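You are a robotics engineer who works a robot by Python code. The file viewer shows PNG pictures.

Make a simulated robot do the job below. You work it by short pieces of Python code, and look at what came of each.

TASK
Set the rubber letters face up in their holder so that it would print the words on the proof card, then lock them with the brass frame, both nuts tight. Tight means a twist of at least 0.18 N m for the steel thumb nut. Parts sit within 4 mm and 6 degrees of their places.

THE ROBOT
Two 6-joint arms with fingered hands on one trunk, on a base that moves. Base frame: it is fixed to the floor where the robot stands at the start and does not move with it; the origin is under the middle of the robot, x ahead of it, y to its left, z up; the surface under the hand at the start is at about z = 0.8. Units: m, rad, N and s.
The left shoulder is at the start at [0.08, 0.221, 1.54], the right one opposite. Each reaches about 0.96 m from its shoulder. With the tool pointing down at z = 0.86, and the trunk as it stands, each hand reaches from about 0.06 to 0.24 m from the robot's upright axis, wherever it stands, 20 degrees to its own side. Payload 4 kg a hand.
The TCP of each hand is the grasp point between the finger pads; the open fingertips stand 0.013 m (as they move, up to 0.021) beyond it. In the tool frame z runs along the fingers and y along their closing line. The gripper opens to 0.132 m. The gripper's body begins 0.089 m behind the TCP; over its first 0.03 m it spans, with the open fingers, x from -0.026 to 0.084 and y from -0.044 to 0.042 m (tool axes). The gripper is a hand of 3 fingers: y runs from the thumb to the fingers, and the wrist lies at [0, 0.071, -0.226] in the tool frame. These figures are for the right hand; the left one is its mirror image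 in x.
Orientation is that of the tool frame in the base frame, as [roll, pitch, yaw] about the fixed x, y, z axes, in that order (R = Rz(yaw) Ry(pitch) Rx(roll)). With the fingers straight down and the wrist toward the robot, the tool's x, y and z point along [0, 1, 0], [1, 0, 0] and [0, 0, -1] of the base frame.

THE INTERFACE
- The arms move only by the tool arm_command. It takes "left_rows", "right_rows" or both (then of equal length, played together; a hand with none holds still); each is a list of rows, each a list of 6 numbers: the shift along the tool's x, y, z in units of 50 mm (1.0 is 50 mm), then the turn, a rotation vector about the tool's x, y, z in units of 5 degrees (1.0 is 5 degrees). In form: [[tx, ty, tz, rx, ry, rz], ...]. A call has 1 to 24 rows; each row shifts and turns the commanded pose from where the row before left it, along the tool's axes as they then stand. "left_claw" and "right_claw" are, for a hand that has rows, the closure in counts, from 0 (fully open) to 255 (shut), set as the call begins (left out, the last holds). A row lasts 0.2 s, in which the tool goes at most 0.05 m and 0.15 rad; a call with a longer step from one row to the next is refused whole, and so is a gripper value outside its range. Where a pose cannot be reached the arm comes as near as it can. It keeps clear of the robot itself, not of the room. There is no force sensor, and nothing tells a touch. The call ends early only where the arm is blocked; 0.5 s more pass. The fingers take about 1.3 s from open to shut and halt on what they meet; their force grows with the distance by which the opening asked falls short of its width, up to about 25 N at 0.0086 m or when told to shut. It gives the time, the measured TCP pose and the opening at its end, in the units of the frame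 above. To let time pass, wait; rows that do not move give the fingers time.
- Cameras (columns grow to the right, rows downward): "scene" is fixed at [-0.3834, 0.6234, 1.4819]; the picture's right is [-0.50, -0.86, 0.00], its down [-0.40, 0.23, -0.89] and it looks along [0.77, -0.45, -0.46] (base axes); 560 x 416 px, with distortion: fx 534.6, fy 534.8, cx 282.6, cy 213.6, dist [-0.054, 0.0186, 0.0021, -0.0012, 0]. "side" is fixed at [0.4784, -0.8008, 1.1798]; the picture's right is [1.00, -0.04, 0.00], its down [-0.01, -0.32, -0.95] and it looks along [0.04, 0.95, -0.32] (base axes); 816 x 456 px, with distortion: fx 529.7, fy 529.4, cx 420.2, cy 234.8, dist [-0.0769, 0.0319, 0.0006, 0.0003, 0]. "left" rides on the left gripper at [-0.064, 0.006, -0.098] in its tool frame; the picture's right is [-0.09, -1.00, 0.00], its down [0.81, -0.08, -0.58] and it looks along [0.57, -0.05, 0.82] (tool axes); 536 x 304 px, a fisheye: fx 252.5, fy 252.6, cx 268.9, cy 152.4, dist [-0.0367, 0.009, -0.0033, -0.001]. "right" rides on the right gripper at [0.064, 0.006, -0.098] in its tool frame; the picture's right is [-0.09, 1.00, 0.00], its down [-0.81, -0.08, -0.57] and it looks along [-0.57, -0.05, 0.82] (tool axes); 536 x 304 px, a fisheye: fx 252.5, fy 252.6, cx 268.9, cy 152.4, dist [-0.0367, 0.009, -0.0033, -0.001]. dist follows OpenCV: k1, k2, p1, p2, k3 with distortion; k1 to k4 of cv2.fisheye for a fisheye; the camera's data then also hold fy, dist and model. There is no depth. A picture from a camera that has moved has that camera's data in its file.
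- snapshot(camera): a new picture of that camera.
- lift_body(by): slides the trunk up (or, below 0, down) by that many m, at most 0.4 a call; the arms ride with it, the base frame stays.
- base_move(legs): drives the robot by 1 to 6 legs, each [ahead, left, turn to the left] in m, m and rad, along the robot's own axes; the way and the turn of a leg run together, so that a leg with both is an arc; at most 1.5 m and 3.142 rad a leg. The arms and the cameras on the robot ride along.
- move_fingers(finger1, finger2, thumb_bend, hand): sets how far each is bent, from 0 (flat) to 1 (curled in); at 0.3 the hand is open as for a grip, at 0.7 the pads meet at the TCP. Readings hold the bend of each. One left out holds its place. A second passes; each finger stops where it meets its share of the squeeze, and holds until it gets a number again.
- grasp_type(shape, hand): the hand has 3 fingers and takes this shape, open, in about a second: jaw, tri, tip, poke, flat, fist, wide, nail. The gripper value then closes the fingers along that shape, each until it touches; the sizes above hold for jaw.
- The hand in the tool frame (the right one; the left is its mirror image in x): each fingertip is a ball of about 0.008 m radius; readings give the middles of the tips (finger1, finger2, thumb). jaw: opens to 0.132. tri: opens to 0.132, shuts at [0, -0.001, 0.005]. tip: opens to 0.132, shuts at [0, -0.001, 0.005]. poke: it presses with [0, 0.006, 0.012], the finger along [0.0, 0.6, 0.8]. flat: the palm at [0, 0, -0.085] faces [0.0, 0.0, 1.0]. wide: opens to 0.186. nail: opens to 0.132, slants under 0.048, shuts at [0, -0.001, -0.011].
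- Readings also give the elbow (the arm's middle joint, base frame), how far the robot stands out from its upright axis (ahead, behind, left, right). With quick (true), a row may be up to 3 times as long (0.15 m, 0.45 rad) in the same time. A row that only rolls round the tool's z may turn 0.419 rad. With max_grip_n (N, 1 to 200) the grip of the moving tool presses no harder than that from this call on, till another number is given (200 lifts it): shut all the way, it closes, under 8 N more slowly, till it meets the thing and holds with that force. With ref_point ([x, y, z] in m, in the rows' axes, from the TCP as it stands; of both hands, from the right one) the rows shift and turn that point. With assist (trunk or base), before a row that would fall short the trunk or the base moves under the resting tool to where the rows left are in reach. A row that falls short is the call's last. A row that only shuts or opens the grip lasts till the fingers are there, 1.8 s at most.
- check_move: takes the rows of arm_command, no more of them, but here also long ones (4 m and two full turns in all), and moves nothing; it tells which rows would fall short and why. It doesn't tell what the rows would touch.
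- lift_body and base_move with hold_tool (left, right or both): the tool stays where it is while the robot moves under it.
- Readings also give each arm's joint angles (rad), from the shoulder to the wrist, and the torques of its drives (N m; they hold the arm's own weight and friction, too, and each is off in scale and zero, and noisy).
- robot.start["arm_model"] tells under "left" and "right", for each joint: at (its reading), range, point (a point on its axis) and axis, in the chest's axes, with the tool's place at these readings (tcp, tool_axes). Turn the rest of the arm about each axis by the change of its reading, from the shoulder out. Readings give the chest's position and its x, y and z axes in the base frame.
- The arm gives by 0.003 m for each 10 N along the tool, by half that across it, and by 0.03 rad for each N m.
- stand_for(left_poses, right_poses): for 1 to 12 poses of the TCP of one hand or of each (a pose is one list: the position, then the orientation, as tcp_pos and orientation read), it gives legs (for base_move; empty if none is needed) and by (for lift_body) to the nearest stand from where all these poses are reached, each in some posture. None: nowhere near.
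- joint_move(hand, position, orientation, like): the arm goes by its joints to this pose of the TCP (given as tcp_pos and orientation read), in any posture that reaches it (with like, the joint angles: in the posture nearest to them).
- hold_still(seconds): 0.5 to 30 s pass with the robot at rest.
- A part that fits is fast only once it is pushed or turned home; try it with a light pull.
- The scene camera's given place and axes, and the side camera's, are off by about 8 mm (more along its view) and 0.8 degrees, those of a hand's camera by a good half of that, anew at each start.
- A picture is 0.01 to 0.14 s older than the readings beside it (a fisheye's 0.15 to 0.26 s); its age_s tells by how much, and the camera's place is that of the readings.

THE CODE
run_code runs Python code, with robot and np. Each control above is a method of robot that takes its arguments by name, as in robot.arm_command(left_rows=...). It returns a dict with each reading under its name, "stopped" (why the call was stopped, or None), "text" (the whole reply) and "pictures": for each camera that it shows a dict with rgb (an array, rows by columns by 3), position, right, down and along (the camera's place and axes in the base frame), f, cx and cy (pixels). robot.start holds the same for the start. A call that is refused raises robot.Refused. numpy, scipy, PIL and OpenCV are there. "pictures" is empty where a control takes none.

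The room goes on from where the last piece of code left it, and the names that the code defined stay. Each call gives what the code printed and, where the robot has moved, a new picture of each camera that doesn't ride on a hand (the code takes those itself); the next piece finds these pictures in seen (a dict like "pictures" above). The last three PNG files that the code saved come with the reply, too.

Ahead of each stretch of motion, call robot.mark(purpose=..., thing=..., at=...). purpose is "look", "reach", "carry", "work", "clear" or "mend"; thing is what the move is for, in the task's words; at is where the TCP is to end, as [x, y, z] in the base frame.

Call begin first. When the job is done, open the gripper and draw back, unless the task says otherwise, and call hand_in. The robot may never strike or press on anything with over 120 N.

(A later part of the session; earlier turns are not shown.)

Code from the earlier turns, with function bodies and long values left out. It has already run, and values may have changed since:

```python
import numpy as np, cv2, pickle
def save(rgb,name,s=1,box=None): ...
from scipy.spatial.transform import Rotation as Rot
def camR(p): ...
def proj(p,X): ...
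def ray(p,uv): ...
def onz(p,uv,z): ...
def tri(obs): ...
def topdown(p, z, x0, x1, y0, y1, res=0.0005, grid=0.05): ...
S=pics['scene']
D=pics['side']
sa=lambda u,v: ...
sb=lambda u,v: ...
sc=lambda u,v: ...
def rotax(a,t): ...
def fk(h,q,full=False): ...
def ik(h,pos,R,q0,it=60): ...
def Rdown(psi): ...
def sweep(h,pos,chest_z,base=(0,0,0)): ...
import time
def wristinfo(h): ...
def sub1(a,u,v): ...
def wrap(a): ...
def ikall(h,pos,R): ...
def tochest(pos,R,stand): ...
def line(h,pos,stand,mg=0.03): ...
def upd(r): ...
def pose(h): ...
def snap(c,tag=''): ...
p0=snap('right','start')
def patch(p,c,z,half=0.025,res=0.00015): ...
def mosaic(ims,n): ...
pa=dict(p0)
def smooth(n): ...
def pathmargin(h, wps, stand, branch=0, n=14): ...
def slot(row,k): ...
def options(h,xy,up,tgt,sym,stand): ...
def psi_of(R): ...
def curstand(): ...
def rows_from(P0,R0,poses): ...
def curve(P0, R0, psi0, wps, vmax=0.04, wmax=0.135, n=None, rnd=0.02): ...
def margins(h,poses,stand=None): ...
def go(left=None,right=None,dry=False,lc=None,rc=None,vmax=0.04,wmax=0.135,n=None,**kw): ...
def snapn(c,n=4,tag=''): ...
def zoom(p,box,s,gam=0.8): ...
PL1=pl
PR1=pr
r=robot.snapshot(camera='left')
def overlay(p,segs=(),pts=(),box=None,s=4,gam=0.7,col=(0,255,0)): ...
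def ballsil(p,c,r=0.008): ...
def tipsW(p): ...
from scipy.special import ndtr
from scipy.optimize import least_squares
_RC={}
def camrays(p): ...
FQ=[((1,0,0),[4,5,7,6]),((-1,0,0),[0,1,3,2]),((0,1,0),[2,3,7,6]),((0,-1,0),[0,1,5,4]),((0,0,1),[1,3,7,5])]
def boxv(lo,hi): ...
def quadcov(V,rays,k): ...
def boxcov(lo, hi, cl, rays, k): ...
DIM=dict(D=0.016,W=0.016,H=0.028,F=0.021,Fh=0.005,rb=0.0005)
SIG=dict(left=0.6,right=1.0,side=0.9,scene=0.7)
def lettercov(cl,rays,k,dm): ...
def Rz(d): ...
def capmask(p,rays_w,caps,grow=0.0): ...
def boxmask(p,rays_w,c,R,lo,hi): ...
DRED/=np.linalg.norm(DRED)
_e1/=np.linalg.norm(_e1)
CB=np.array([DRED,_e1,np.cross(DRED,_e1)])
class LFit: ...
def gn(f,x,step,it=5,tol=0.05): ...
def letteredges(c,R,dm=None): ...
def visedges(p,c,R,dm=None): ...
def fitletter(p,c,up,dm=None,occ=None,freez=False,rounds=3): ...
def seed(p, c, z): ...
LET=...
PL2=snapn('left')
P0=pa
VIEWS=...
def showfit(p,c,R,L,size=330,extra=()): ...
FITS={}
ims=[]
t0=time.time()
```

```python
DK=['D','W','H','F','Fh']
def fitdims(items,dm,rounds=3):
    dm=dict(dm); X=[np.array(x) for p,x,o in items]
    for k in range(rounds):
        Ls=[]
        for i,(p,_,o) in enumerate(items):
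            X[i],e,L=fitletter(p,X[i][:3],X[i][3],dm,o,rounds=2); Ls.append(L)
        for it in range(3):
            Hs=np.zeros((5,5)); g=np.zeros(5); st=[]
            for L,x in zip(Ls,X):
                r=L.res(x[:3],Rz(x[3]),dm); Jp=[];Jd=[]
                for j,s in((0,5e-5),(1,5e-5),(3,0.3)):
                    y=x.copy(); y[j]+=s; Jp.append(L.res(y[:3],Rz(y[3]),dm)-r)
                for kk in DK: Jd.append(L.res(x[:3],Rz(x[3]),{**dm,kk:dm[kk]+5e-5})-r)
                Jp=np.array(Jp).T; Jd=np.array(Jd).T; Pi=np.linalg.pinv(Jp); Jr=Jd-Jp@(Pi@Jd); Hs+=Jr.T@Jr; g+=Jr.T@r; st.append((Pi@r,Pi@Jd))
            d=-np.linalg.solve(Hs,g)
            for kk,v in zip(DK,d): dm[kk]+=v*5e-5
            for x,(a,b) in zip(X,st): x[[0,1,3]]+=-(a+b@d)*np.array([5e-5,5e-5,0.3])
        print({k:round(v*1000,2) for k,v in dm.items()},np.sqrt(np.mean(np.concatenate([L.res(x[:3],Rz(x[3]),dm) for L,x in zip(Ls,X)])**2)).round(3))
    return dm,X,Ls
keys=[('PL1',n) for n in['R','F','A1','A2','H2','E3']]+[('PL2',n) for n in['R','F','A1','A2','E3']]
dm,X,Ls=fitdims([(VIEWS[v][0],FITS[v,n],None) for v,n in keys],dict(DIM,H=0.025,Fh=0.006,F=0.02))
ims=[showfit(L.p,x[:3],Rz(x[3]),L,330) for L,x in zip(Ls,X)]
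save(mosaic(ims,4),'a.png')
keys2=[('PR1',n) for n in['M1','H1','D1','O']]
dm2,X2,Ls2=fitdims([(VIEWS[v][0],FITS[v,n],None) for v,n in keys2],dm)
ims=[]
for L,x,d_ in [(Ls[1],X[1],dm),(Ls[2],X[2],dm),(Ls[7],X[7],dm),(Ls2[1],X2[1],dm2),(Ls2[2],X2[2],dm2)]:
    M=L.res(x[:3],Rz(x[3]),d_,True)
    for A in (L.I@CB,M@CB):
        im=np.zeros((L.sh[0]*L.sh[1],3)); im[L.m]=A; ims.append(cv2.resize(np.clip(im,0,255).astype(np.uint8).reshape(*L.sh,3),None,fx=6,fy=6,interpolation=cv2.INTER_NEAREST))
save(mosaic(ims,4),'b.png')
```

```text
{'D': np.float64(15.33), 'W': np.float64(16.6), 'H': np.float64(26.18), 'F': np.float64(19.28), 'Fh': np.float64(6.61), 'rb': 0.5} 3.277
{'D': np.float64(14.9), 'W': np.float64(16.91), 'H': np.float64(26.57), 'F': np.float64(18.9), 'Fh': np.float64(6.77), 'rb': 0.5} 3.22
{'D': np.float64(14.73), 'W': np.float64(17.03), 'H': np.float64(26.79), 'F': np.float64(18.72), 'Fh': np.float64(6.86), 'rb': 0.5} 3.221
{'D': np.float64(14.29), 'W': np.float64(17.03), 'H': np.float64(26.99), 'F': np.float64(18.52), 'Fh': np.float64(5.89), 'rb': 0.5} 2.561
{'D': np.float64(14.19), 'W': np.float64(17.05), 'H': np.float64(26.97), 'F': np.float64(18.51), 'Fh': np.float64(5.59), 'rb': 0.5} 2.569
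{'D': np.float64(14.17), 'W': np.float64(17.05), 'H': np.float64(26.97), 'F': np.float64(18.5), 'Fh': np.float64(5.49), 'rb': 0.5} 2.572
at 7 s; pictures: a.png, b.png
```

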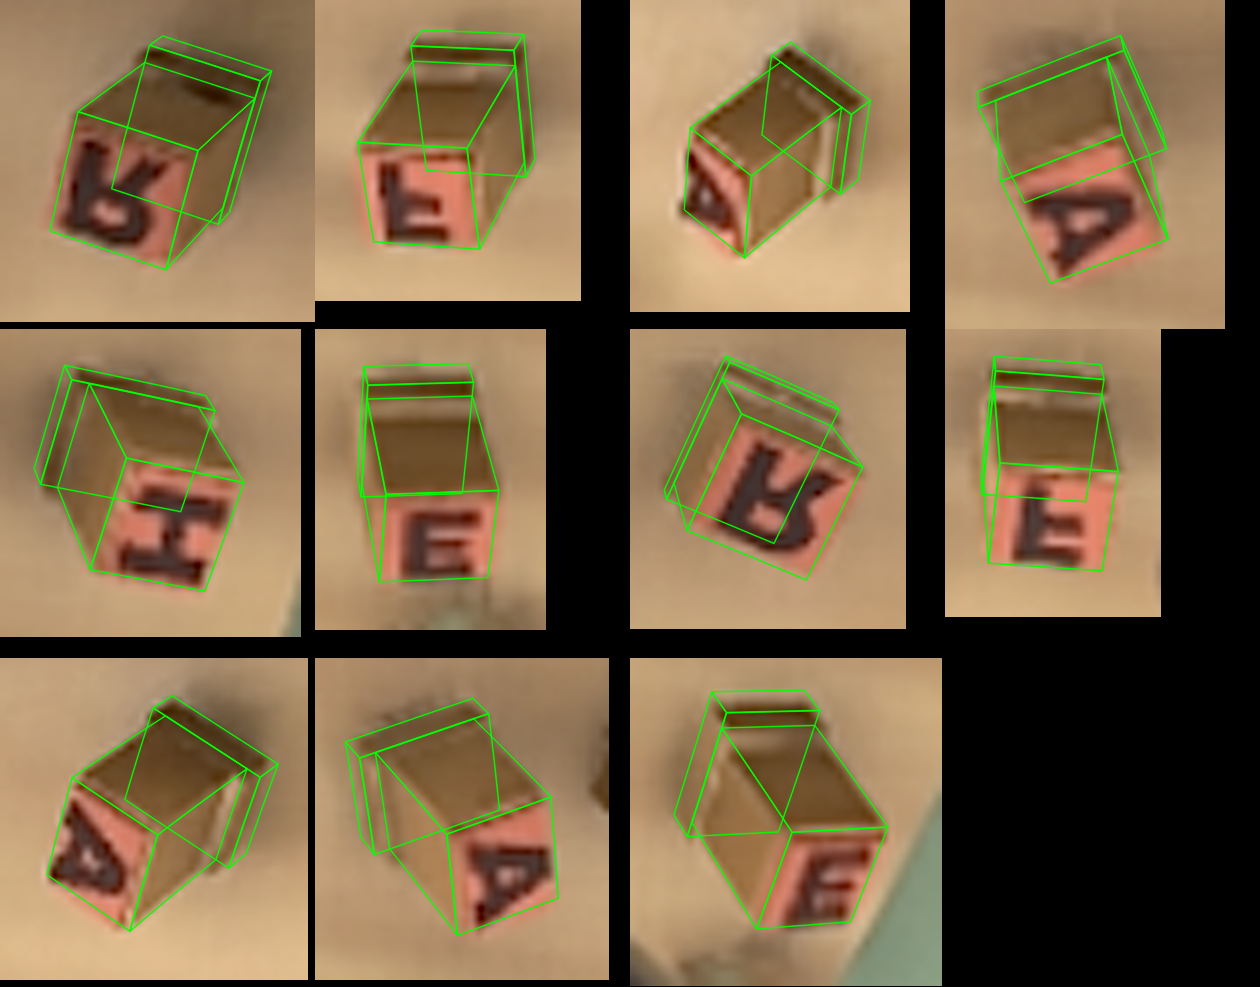

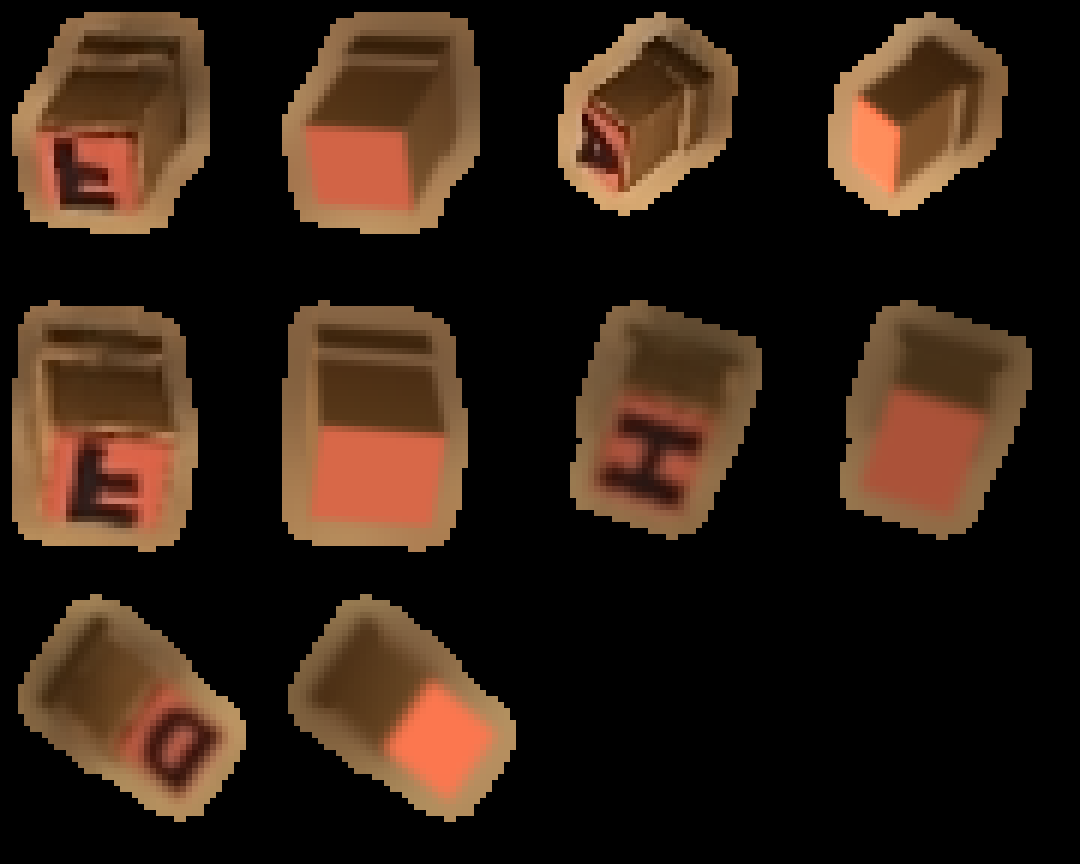

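```python
from scipy.ndimage import map_coordinates, gaussian_filter1d
DIM.update(D=0.0143,W=0.017,H=0.0268,F=0.0188,Fh=0.0065)
for (vn,n) in list(FITS):
    FITS[vn,n]=fitletter(VIEWS[vn][0],FITS[vn,n][:3],FITS[vn,n][3])[0]
def sample(p,uv):
    im=np.asarray(p.get('avg',p['rgb']),np.float32)
    return np.stack([map_coordinates(im[...,c],[uv[...,1],uv[...,0]],order=1,mode='nearest') for c in range(3)],-1)
def tipedges(p,shift):
    out=[]
    for i,c in enumerate(tipsW(p)):
        u0=proj(p,c)+shift
        sg=np.sign(p['tips'][i][1]); op=abs(p['tips'][i][1]); ang=np.radians(np.interp(op,[0.015,0.03,0.074],[45,40,-10]))
        back=p['R']@np.array([0,sg*np.sin(ang),-np.cos(ang)])
        d=proj(p,c)-proj(p,c+back*0.01); a0=np.arctan2(d[1],d[0]); rr=0.0078/np.linalg.norm(c-p['position'])*p['f']
        P=[]
        for a in a0+np.radians(np.linspace(-80,80,25)):
            t=np.arange(rr-7,rr+7,0.1); uv=u0+t[:,None]*np.array([np.cos(a),np.sin(a)])
            I=sample(p,uv); g=gaussian_filter1d(I[:,0]-0.3*I[:,2],6,order=1); k=g.argmax()
            if 5<k<len(t)-5 and g[k]>1.2: P.append(uv[k])
        out.append(np.array(P).reshape(-1,2))
    return out
P0['tips']=p0['tips']
TE={'PL1':tipedges(PL1,np.array([-8,-3])),'PR1':tipedges(PR1,np.array([7,0])),'P0':tipedges(P0,np.array([3,2]))}
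OBS=[]
for (vn,n),x in FITS.items():
    if (vn,n) in[('PL2','D2'),('PL2','M2')]: continue
    OBS.append((vn,n,proj(VIEWS[vn][0],x[:3]),0.25))
za=lambda u,v:((u+.5)/7-.5,(v+.5)/7-.5)
zb=lambda u,v:((u+.5)/2.7-.5,(v+.5)/2.7-.5)
for vn,n,uv in [('S','c_nr',sa(1388,339)),('D','c_nr',sb(585,815)),('P0','c_nr',sc(478,1047)),('PR1','c_nr',zb(373,378)),
 ('S','c_nl',sa(606,970)),('D','c_nl',sb(61,165)),('PL2','c_nl',zb(1300,26)),
 ('S','c_fl',sa(76,638)),('D','c_fl',sb(525,106)),('PL1','c_fl',zb(832,699)),
 ('D','c_fr',sb(1364,547)),('PR1','c_fr',zb(928,714)),
 ('S','studR',sa(1106,409)),('D','studR',sb(402,350)),
 ('S','studL',sa(886,565)),('D','studL',sb(253,212)),('PL1','studL',za(452,316)),('PL2','studL',zb(433,15)),
 ('S','hNR',sa(1160,436)),('D','hNR',sb(361,403)),('P0','hNR',sc(308,823)),
 ('S','hNL',sa(912,622)),('D','hNL',sb(201,233)),('PL1','hNL',za(603,56)),
 ('S','hFL',sa(824,585)),('D','hFL',sb(291,221)),('PL1','hFL',za(634,475)),('PL2','hFL',zb(515,114)),
 ('D','hFR',sb(470,381)),('PR1','hFR',zb(1027,56)),
 ('S','N',sa(1294,290)),('D','N',sb(699,655)),('S','A0',sa(1068,259)),('D','A0',sb(921,495)),('S','S',sa(1055,328)),('D','S',sb(683,422)),
 ('S','D1',sa(1001,365)),('D','D1',sb(606,369)),('S','O',sa(932,408)),('D','O',sb(539,316)),('S','A1',sa(877,484)),('D','A1',sb(417,265)),
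 ('S','M1',sa(1211,371)),('D','M1',sb(479,481)),('S','H1',sa(1227,345)),('D','H1',sb(547,520)),
 ('S','E1',sa(818,663)),('D','E1',sb(194,204)),('S','R',sa(708,647)),('D','R',sb(260,181)),('S','F',sa(626,605)),('S','H2',sa(461,769)),('S','E3',sa(394,714)),('S','A2',sa(509,717)),('S','P',sa(433,565)),('S','M2',sa(311,614)),('S','E2',sa(667,546)),('D','E2',sb(404,189)),
 ('S','X1',sa(711,511)),('D','X1',sb(438,207)),('S','X2',sa(706,462)),('D','X2',sb(523,220)),
 ('S','cBL',sa(752,446)),('D','cBL',sb(593,287)),('PR1','cBL',zb(1363,160)),('PL2','cBL',zb(222,452)),
 ('S','cTL',sa(648,230)),('D','cTL',sb(697,57)),('PL1','cTL',zb(139,724)),('PL2','cTL',zb(190,772)),
 ('S','cBR',sa(980,272)),('D','cBR',sb(995,493)),('PR1','cBR',zb(957,568)),('P0','cBR',((925+.5)/2.5-.5,(303+.5)/2.5-.5))]:
    if (vn,n) in[('PL2','cBL'),('PL2','cTL')]: continue
    OBS.append((vn,n,np.array(uv),0.6))
S['cam']='scene';D['cam']='side'
VW={'S':S,'D':D,'PL1':PL1,'PL2':PL2,'PR1':PR1,'P0':P0}
def adjusted(p,he=np.zeros(6),dp=np.zeros(6)):
    q=dict(p); Rc=camR(p); pos=np.array(p['position'])
    if 'tcp' in p:
        R=p['R']; pos=pos+R@he[:3]; Rc=Rc@(R@Rot.from_rotvec(he[3:]).as_matrix()@R.T).T
        dR=Rot.from_rotvec(dp[3:]).as_matrix(); pos=p['tcp']+dp[:3]+dR@(pos-p['tcp']); Rc=Rc@dR.T
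        q['tcp']=p['tcp']+dp[:3]; q['R']=dR@R
    else:
        pos=pos+he[:3]; Rc=Rc@Rot.from_rotvec(he[3:]).as_matrix().T
    q['position']=pos; q['right'],q['down'],q['along']=Rc; return q
names=sorted({o[1] for o in OBS}); X0={}
for n in names:
    o=[(VW[v],uv) for v,m,uv,s in OBS if m==n]; X0[n]=tri(o)[0]
CAMS=['scene','side','left','right']; HV=['PL1','PL2','PR1','P0']
lets=[n for n in names if n in LET or n in('X1','X2')]
def unpack(x):
    he=dict(zip(CAMS,x[:24].reshape(4,6))); dp=dict(zip(HV,x[24:48].reshape(4,6))); ex=x[48:53]; X=dict(zip(names,x[53:].reshape(-1,3)))
    V={v:adjusted(p,he[p['cam']],dp.get(v,np.zeros(6))) for v,p in VW.items()}
    return he,dp,ex,X,V
def baf(x):
    he,dp,ex,X,V=unpack(x); r=[]
    for v in V:
        o=[a for a in OBS if a[0]==v]; r.append(((proj(V[v],np.array([X[a[1]] for a in o]))-np.array([a[2] for a in o]))/np.array([[a[3]] for a in o])).ravel())
    for c in CAMS: r.append(he[c]/(np.r_[[.008]*3,[.012]*3] if c in('scene','side') else np.r_[[.004]*3,[.007]*3]))
    for v in HV: r.append(dp[v]/np.r_[[.0005]*3,[.0015]*3])
    r.append([(X[n][2]-ex[0])/0.0001 for n in lets]); r.append([(X[n][2]-ex[1])/0.0002 for n in names if n[:2]=='c_']); r.append([(X[n][2]-ex[2])/0.0001 for n in names if n[0]=='h'])
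    for v,E in TE.items():
        for i,(c,e) in enumerate(zip(tipsW(V[v]),E)):
            if len(e)<2: continue
            w=c-V[v]['position']; d=np.linalg.norm(w); rr=ray(V[v],e)
            r.append((np.linalg.norm(np.cross(rr,w),axis=1)-ex[3+(i==2)])/0.0012)
    return np.concatenate(r)
x0=np.r_[np.zeros(48),0.837,0.81,0.835,0.0075,0.008,np.concatenate([X0[n] for n in names])]
sol=least_squares(baf,x0,loss='soft_l1',x_scale=0.001,max_nfev=30)
he,dp,ex,XB,VB=unpack(sol.x); print(np.sqrt(np.mean(sol.fun**2)),ex)
np.set_printoptions(suppress=True,linewidth=170)
for c in CAMS: print(c,(he[c][:3]*1000).round(1),np.degrees(he[c][3:]).round(2))
for v in HV: print(v,(dp[v][:3]*1000).round(1),np.degrees(dp[v][3:]).round(2))
for n in names: print(n,XB[n].round(4),[(v,(proj(VB[v],XB[n])-uv).round(1).tolist()) for v,m,uv,s in OBS if m==n])
ims=[]
for v,bx,s in(('PR1',(120,80,480,200),4),('PL1',(40,70,480,190),3.3),('P0',(70,70,510,190),3.3)):
    q=VB[v]; ims.append(overlay(q,[ballsil(q,c,ex[3+(i==2)]) for i,c in enumerate(tipsW(q))],[q['position']+ray(q,u)*0.1 for e in TE[v] for u in e],bx,s,0.5))
save(mosaic(ims,1),'a.png')
```

```text
1.0519693832886996 [0.837576   0.81032466 0.83975322 0.00718934 0.00872368]
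scene [-1.4 -0.   1.9] [-0.17 -0.08 -0.03]
side [-0.5  2.3 -2.9] [-0.27 -0.02 -0.  ]
left [ 2.1 -4.9  0.7] [0.14 0.14 0.05]
right [ 0.2 -3.   0.2] [ 0.    0.05 -0.06]
PL1 [2.1 0.4 0.2] [ 0.05 -0.05 -0.05]
PL2 [-0.3  0.1  0.2] [0.05 0.01 0.01]
PR1 [ 0.7  1.6 -1.6] [-0.04 -0.01  0.03]
P0 [0.8 2.8 0. ] [0.05 0.01 0.04]
A0 [ 0.7296 -0.2101  0.8376] [('P0', [0.1, -0.1]), ('S', [0.5, -0.6]), ('D', [-0.3, 0.5])]
A1 [0.53   0.0692 0.8376] [('PL1', [0.2, -0.1]), ('PL2', [-0.1, 0.0]), ('S', [0.3, -0.0]), ('D', [0.6, 0.8])]
A2 [0.4299 0.3404 0.8376] [('PL1', [-0.0, 0.1]), ('PL2', [0.0, -0.1]), ('S', [-0.0, 0.5])]
D1 [ 0.6161 -0.0762  0.8376] [('PR1', [0.0, -0.2]), ('P0', [0.3, -0.0]), ('S', [0.5, 0.0]), ('D', [0.1, 0.3])]
E1 [0.393  0.1862 0.8376] [('PL1', [0.0, -0.0]), ('S', [0.4, 0.3]), ('D', [1.8, 0.5])]
E2 [0.5303 0.205  0.8376] [('PL2', [0.0, -0.0]), ('S', [0.2, 0.3]), ('D', [1.2, 1.5])]
E3 [0.4625 0.3887 0.8376] [('PL1', [-0.1, -0.0]), ('PL2', [0.0, 0.0]), ('S', [-0.4, -0.0])]
F [0.4912 0.2482 0.8376] [('PL1', [0.2, -0.1]), ('PL2', [-0.1, 0.0]), ('S', [0.2, -0.2])]
H1 [ 0.5661 -0.222   0.8376] [('PR1', [0.2, 0.1]), ('P0', [-0.1, 0.1]), ('S', [0.5, -0.3]), ('D', [-0.3, 0.3])]
H2 [0.4056 0.3751 0.8376] [('PL1', [-0.0, 0.0]), ('S', [-0.2, -0.1])]
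M1 [ 0.5406 -0.1886  0.8376] [('PR1', [0.2, 0.1]), ('P0', [-0.1, 0.3]), ('S', [0.7, 0.2]), ('D', [-0.5, 0.6])]
M2 [0.5715 0.3986 0.8378] [('PL1', [-0.0, 2.4]), ('S', [-1.6, -1.0])]
N [ 0.6087 -0.3168  0.8376] [('P0', [0.2, -0.1]), ('S', [0.6, -0.5]), ('D', [-0.5, -1.0])]
O [ 0.5909 -0.0074  0.8376] [('PL2', [0.7, 0.2]), ('PR1', [-0.8, -0.1]), ('P0', [0.0, -0.0]), ('S', [0.4, -0.1]), ('D', [0.0, 0.4])]
P [0.5811 0.3239 0.8374] [('PL1', [0.1, -0.0]), ('PL2', [-0.1, 0.0]), ('S', [-0.3, -0.5])]
R [0.4336 0.2286 0.8376] [('PL1', [-0.1, 0.0]), ('PL2', [0.1, -0.0]), ('S', [0.2, 0.3]), ('D', [1.3, 1.1])]
S [ 0.6419 -0.1359  0.8376] [('P0', [0.1, -0.1]), ('S', [0.2, 0.1]), ('D', [-0.2, 0.3])]
X1 [0.5475 0.1736 0.8376] [('S', [-1.6, 1.7]), ('D', [-0.5, 0.5])]
X2 [0.6002 0.1499 0.8376] [('S', [-1.5, 1.0]), ('D', [-0.4, -0.1])]
cBL [0.6379 0.0985 0.8149] [('S', [-1.0, 0.9]), ('D', [-0.3, -1.7]), ('PR1', [-0.2, 0.3])]
cBR [ 0.7832 -0.1679  0.8139] [('S', [-0.5, -0.2]), ('D', [0.0, 0.0]), ('PR1', [-0.4, 1.6]), ('P0', [-0.5, -1.5])]
cTL [0.7002 0.129  0.9476] [('S', [0.8, -0.3]), ('D', [-0.7, 0.4]), ('PL1', [0.0, 0.8])]
c_fl [0.646  0.5059 0.8104] [('S', [0.0, 0.6]), ('D', [-0.1, 1.2]), ('PL1', [-0.2, -0.5])]
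c_fr [ 0.9351 -0.216   0.8103] [('D', [0.4, -1.2]), ('PR1', [-0.1, -0.3])]
c_nl [0.2755 0.3605 0.8103] [('S', [-0.1, 0.3]), ('D', [0.7, 0.5]), ('PL2', [0.9, -0.5])]
c_nr [ 0.5616 -0.3639  0.8102] [('S', [0.4, -1.2]), ('D', [0.1, -3.2]), ('P0', [-0.9, -0.0]), ('PR1', [-0.1, 0.8])]
hFL [0.4531 0.1492 0.8398] [('S', [0.0, -0.5]), ('D', [-0.3, -0.3]), ('PL1', [-0.0, 0.3]), ('PL2', [0.0, -0.2])]
hFR [ 0.5459 -0.0884  0.8398] [('D', [-0.2, -0.7]), ('PR1', [-0.0, 0.1])]
hNL [0.3988 0.1285 0.8398] [('S', [-0.6, 0.0]), ('D', [0.3, -0.2]), ('PL1', [0.0, -0.7])]
hNR [ 0.4928 -0.1089  0.8397] [('S', [0.3, -1.1]), ('D', [0.7, -1.2]), ('P0', [-0.8, -0.2])]
studL [0.4323 0.1234 0.856 ] [('S', [-0.2, -0.5]), ('D', [0.6, -0.8]), ('PL1', [-0.3, 0.1]), ('PL2', [0.3, -0.5])]
studR [ 0.5125 -0.0767  0.8526] [('S', [-1.5, 0.9]), ('D', [-0.4, -1.2])]
at 7 s; pictures: a.png
```

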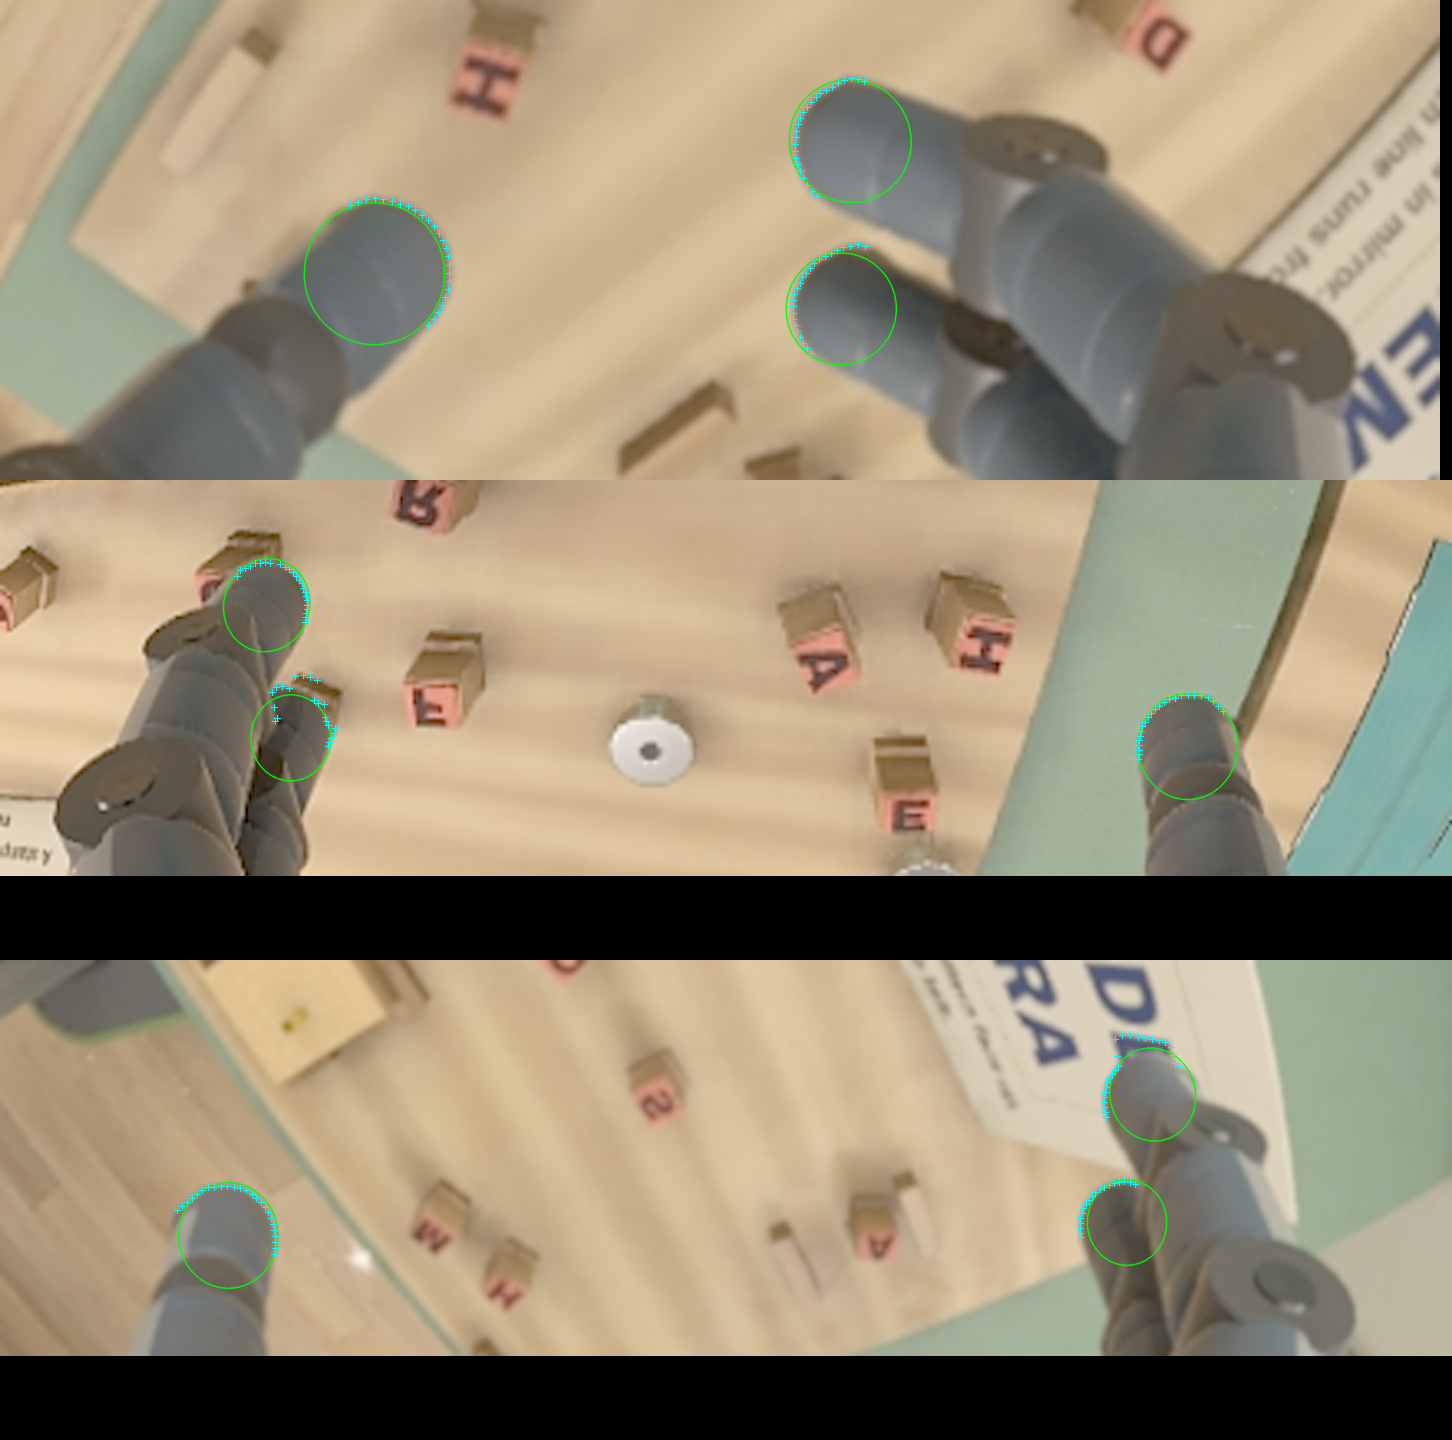

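```python
def irls(f,x,step=1e-6,it=12,c=2.0,verbose=False):
    x=np.array(x,float); step=np.broadcast_to(step,x.shape)
    for k in range(it):
        r=f(x); w=1/np.sqrt(1+(r/c)**2) if k>1 else 1/(1+(r/c)**2)**0.25
        J=np.array([(f(x+np.eye(len(x))[i]*step[i])-r)/step[i] for i in range(len(x))]).T
        A=J*w[:,None]; d=-np.linalg.lstsq(A,r*w,rcond=None)[0]; x=x+d
        if verbose: print(k,np.sqrt(np.mean((r*w)**2)),np.abs(d).max())
    return x,f(x),np.linalg.pinv(A.T@A)
TE['PL1'][0]=TE['PL1'][0][:0]; TE['P0'][0]=TE['P0'][0][:0]
xs,r,Cv=irls(baf,x0,it=10,verbose=True)
he,dp,ex,XB,VB=unpack(xs); print(ex); sd=np.sqrt(np.diag(Cv))
for i,c in enumerate(CAMS): print(c,(he[c][:3]*1000).round(1),np.degrees(he[c][3:]).round(2),(sd[6*i:6*i+3]*1000).round(1),np.degrees(sd[6*i+3:6*i+6]).round(2))
for v in HV: print(v,(dp[v][:3]*1000).round(1),np.degrees(dp[v][3:]).round(2))
for n in names: print(n,XB[n].round(4),[(v,(proj(VB[v],XB[n])-uv).round(1).tolist()) for v,m,uv,s in OBS if m==n])
ims=[]
for v,bx,s in(('PR1',(120,80,480,200),4),('PL1',(40,70,480,190),3.3),('P0',(70,70,510,190),3.3)):
    q=VB[v]; ims.append(overlay(q,[ballsil(q,c,ex[3+(i==2)]) for i,c in enumerate(tipsW(q))],[q['position']+ray(q,u)*0.1 for e in TE[v] for u in e],bx,s,0.5))
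save(mosaic(ims,1),'a.png')
```

```text
0 3.181815467307437 0.012699706570865582
1 0.6429809628241626 0.0017045455141496296
2 0.5034318987453191 0.0008366647749578767
3 0.49642709189731266 0.00038129064720491564
4 0.49356790705717457 0.0001803300535773543
5 0.4926850830531731 8.593897658626131e-05
6 0.4924098540761959 3.930587536791165e-05
7 0.4923026950535744 1.9238208742763493e-05
8 0.49225197478732585 1.181008905744585e-05
9 0.4922248811247775 7.926852567214914e-06
[0.83887768 0.81028089 0.83896072 0.00720955 0.00868616]
scene [-3.8  3.3  3. ] [-0.42 -0.02 -0.13] [3.4 2.7 4.1] [0.13 0.18 0.13]
side [-2.   5.2 -2.4] [-0.42 -0.02 -0.07] [2.  2.  2.3] [0.11 0.13 0.12]
left [ 2.2 -4.3 -0.4] [ 0.05  0.02 -0.11] [0.5 0.5 0.6] [0.12 0.17 0.12]
right [ 0.2 -2.7  0.6] [ 0.28 -0.01  0.02] [0.4 0.5 0.6] [0.13 0.15 0.14]
PL1 [ 0.1 -0.1 -0.1] [ 0.03 -0.01 -0.06]
PL2 [-2.4 -0.2  0.5] [-0.01  0.02  0.01]
PR1 [-0.   0.2 -0.6] [-0.07  0.03 -0.02]
P0 [0.4 0.1 0.1] [0.   0.01 0.  ]
A0 [ 0.7274 -0.2123  0.8389] [('P0', [0.0, -0.1]), ('S', [0.2, -0.3]), ('D', [-0.1, 0.4])]
A1 [0.5283 0.0682 0.8389] [('PL1', [0.1, -0.0]), ('PL2', [-0.0, 0.0]), ('S', [-0.2, -0.0]), ('D', [0.0, -0.2])]
A2 [0.4272 0.3388 0.8389] [('PL1', [-0.0, 0.1]), ('PL2', [0.0, -0.0]), ('S', [0.2, 0.3])]
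D1 [ 0.6147 -0.079   0.8389] [('PR1', [0.1, -0.2]), ('P0', [0.2, 0.1]), ('S', [0.3, 0.0]), ('D', [0.2, 0.0])]
E1 [0.391  0.1849 0.8389] [('PL1', [-0.0, -0.0]), ('S', [0.1, 0.1]), ('D', [0.7, -0.6])]
E2 [0.5279 0.204  0.8389] [('PL2', [0.0, -0.0]), ('S', [-0.1, 0.3]), ('D', [0.3, 0.4])]
E3 [0.4595 0.3869 0.8389] [('PL1', [-0.1, -0.0]), ('PL2', [0.1, 0.0]), ('S', [-0.1, -0.3])]
F [0.4887 0.2471 0.8389] [('PL1', [0.1, -0.0]), ('PL2', [-0.1, 0.0]), ('S', [0.0, -0.3])]
H1 [ 0.5649 -0.2241  0.8389] [('PR1', [0.0, 0.0]), ('P0', [-0.0, 0.1]), ('S', [-0.1, -0.1]), ('D', [-0.2, 0.3])]
H2 [0.4029 0.3733 0.8389] [('PL1', [0.0, 0.0]), ('S', [0.2, -0.4])]
M1 [ 0.5395 -0.1907  0.8389] [('PR1', [0.1, 0.0]), ('P0', [-0.0, 0.1]), ('S', [0.1, 0.3]), ('D', [-0.5, 0.5])]
M2 [0.5634 0.3947 0.8389] [('PL1', [0.0, 0.0]), ('S', [0.4, -0.3])]
N [ 0.6069 -0.3192  0.8389] [('P0', [0.1, 0.1]), ('S', [0.2, -0.1]), ('D', [-0.3, -0.3])]
O [ 0.5899 -0.0102  0.8389] [('PL2', [-0.0, -0.1]), ('PR1', [-0.2, 0.0]), ('P0', [0.0, -0.2]), ('S', [0.2, -0.3]), ('D', [0.2, -0.1])]
P [0.5776 0.3226 0.8389] [('PL1', [-0.0, 0.0]), ('PL2', [0.0, -0.1]), ('S', [-0.2, -0.5])]
R [0.4313 0.2274 0.8389] [('PL1', [-0.1, -0.0]), ('PL2', [0.1, 0.0]), ('S', [0.1, 0.2]), ('D', [0.1, -0.0])]
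S [ 0.6403 -0.1384  0.8389] [('P0', [0.0, 0.0]), ('S', [-0.1, 0.2]), ('D', [-0.1, 0.1])]
X1 [0.5477 0.1665 0.8389] [('S', [-0.1, 0.5]), ('D', [0.1, 0.5])]
X2 [0.5996 0.1429 0.8389] [('S', [0.1, 0.1]), ('D', [0.1, -0.1])]
cBL [0.6363 0.0932 0.8156] [('S', [-0.1, 0.6]), ('D', [-0.3, -1.5]), ('PR1', [-0.5, 0.3])]
cBR [ 0.7804 -0.1709  0.8155] [('S', [-0.4, -0.0]), ('D', [0.1, -0.1]), ('PR1', [-0.5, 1.7]), ('P0', [-0.6, -0.9])]
cTL [0.7004 0.1277 0.9469] [('S', [0.3, 0.1]), ('D', [-0.0, 0.2]), ('PL1', [0.1, 0.3])]
c_fl [0.6449 0.5053 0.8103] [('S', [-0.5, 0.4]), ('D', [-0.4, 0.4]), ('PL1', [-0.7, 0.1])]
c_fr [ 0.9311 -0.2187  0.8103] [('D', [0.2, -0.2]), ('PR1', [-0.2, -1.1])]
c_nl [0.274  0.3588 0.8103] [('S', [0.0, 0.0]), ('D', [-0.3, -0.0]), ('PL2', [-0.1, 0.1])]
c_nr [ 0.56   -0.3672  0.8102] [('S', [-0.1, -0.4]), ('D', [0.2, -0.2]), ('P0', [-0.7, -0.2]), ('PR1', [-0.3, 0.2])]
hFL [0.452  0.1474 0.839 ] [('S', [-0.2, -0.0]), ('D', [-0.7, -0.2]), ('PL1', [0.5, 0.1]), ('PL2', [-0.4, 0.0])]
hFR [ 0.5453 -0.0901  0.839 ] [('D', [0.1, 0.1]), ('PR1', [0.0, -0.1])]
hNL [0.3983 0.1256 0.839 ] [('S', [-0.6, 0.2]), ('D', [-0.0, 0.2]), ('PL1', [-0.2, -0.1])]
hNR [ 0.4914 -0.1124  0.839 ] [('S', [0.2, -0.4]), ('D', [0.2, 0.2]), ('P0', [-0.3, -0.2])]
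studL [0.4312 0.121  0.8548] [('S', [-0.2, 0.0]), ('D', [0.2, -0.3]), ('PL1', [0.3, -0.2]), ('PL2', [-0.3, -0.0])]
studR [ 0.512  -0.0851  0.8542] [('S', [0.0, 0.1]), ('D', [0.0, -0.0])]
at 7 s; pictures: a.png
```

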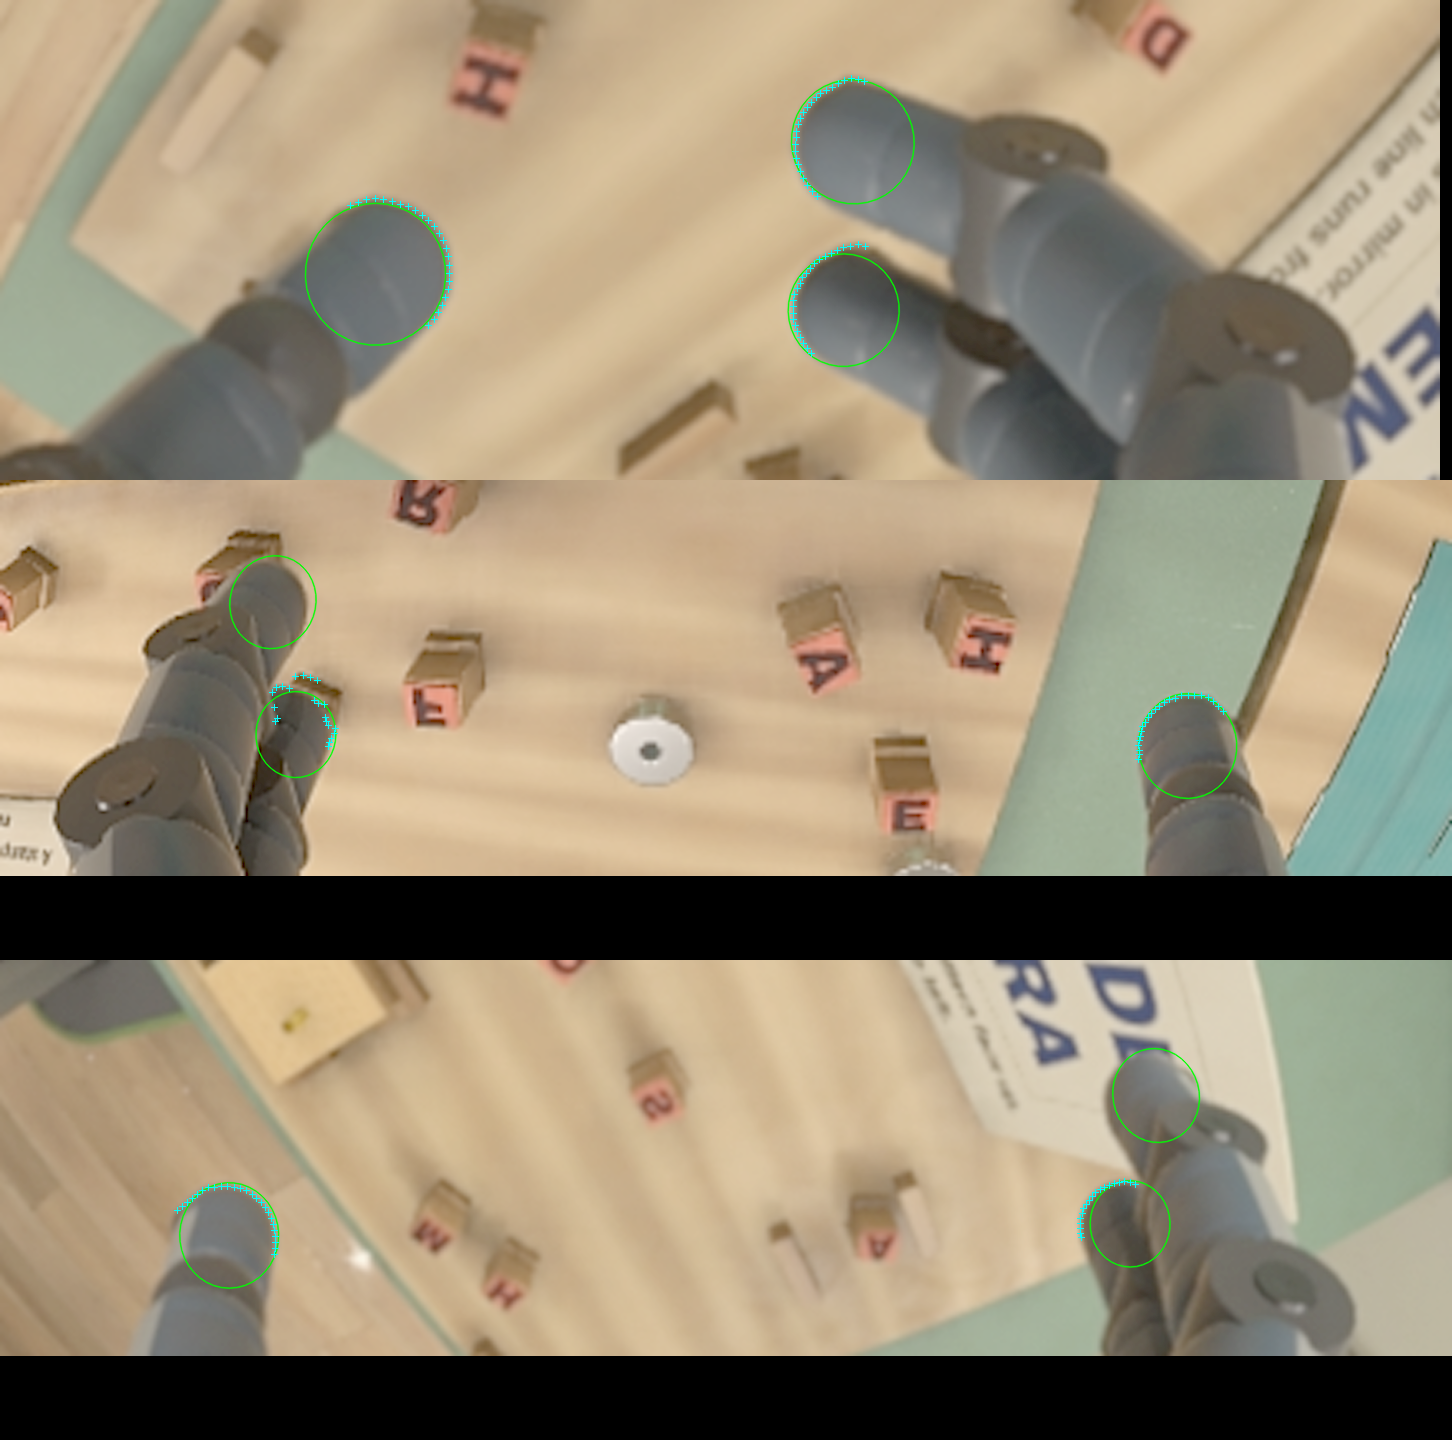

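```python
HE={c:he[c].copy() for c in CAMS}
HY=21.4; HC=np.array([0.4716,0.018]); hn=Rz(HY)[:2,0]; hu=-Rz(HY)[:2,1]
for n in XB:
    if n in LET: LET[n]=(XB[n][0],XB[n][1],LET[n][2])
for n,u in dict(H1=44,A0=-96,N=57,D1=129,M1=-140,E1=160,R=5,D2=196,E2=185,A1=-99,A2=138,H2=108,E3=31,P=13,M2=15).items(): LET[n]=(LET[n][0],LET[n][1],u)
LET['D2']=(0.483,0.173,196)
def jobm(h,n,pk,pl,row,k,stand,zc=0.89):
    xy=LET[n][:2]; t=slot(row,k)
    return pathmargin(h,[((*xy,0.84),pk),((*xy,zc),pk),((*t,zc+0.01),pl),((*t,0.862),pl)],stand,n=3)[0] if abs(pk-pl)<50 else pathmargin(h,[((*xy,0.84),pk),((*xy,zc),pk),((*t,zc+0.01),pl),((*t,0.862),pl)],stand,n=7)[0]
JR=[('H1',44,22,0,0),('A0',-96,22,0,1),('N',57,22,0,2),('D1',129,22,0,3),('M1',-140,22,0,4)]
res=[]
for bn in(-0.09,-0.06,-0.03,0):
  for bu in(0.1,0.15,0.2,0.25,0.3):
    b=hn*bn+hu*bu
    for cz in(1.48,1.51,1.54,1.57):
        m=[jobm('right',*j,(b[0],b[1],21.4,cz)) for j in JR]; res.append((min(m),bn,bu,cz,np.array(m)))
res.sort(key=lambda x:-x[0])
for x in res[:10]: print(x)
save(zoom(P0,(0,0,140,130),7,0.6),'a.png'); save(zoom(D,(0,200,480,456),3,0.6),'b.png')
```

```text
(np.float64(-0.09), 0, 0.2, 1.57, array([-0.09,  0.04, -0.09,  0.06, -0.03]))
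(np.float64(-0.1), 0, 0.15, 1.57, array([-0.1 , -0.06, -0.09, -0.01,  0.04]))
(np.float64(-0.15), -0.03, 0.2, 1.54, array([-0.15, -0.01, -0.15,  0.01, -0.04]))
(np.float64(-0.19), 0, 0.1, 1.54, array([-0.19, -0.16, -0.16, -0.16, -0.12]))
(np.float64(-0.19), 0, 0.2, 1.54, array([-0.18, -0.06, -0.19, -0.07,  0.02]))
(np.float64(-0.2), 0, 0.15, 1.54, array([-0.2 , -0.12, -0.18, -0.12, -0.06]))
(np.float64(-0.25), -0.03, 0.1, 1.51, array([-0.25, -0.22, -0.22, -0.21, -0.18]))
(np.float64(-0.25), -0.03, 0.2, 1.51, array([-0.24, -0.12, -0.25, -0.11, -0.04]))
(np.float64(-0.26), -0.03, 0.15, 1.51, array([-0.26, -0.18, -0.24, -0.17, -0.12]))
(np.float64(-0.27), 0, 0.25, 1.51, array([-0.27, -0.08, -0.27, -0.11, -0.06]))
at 7 s; pictures: a.png, b.png
```

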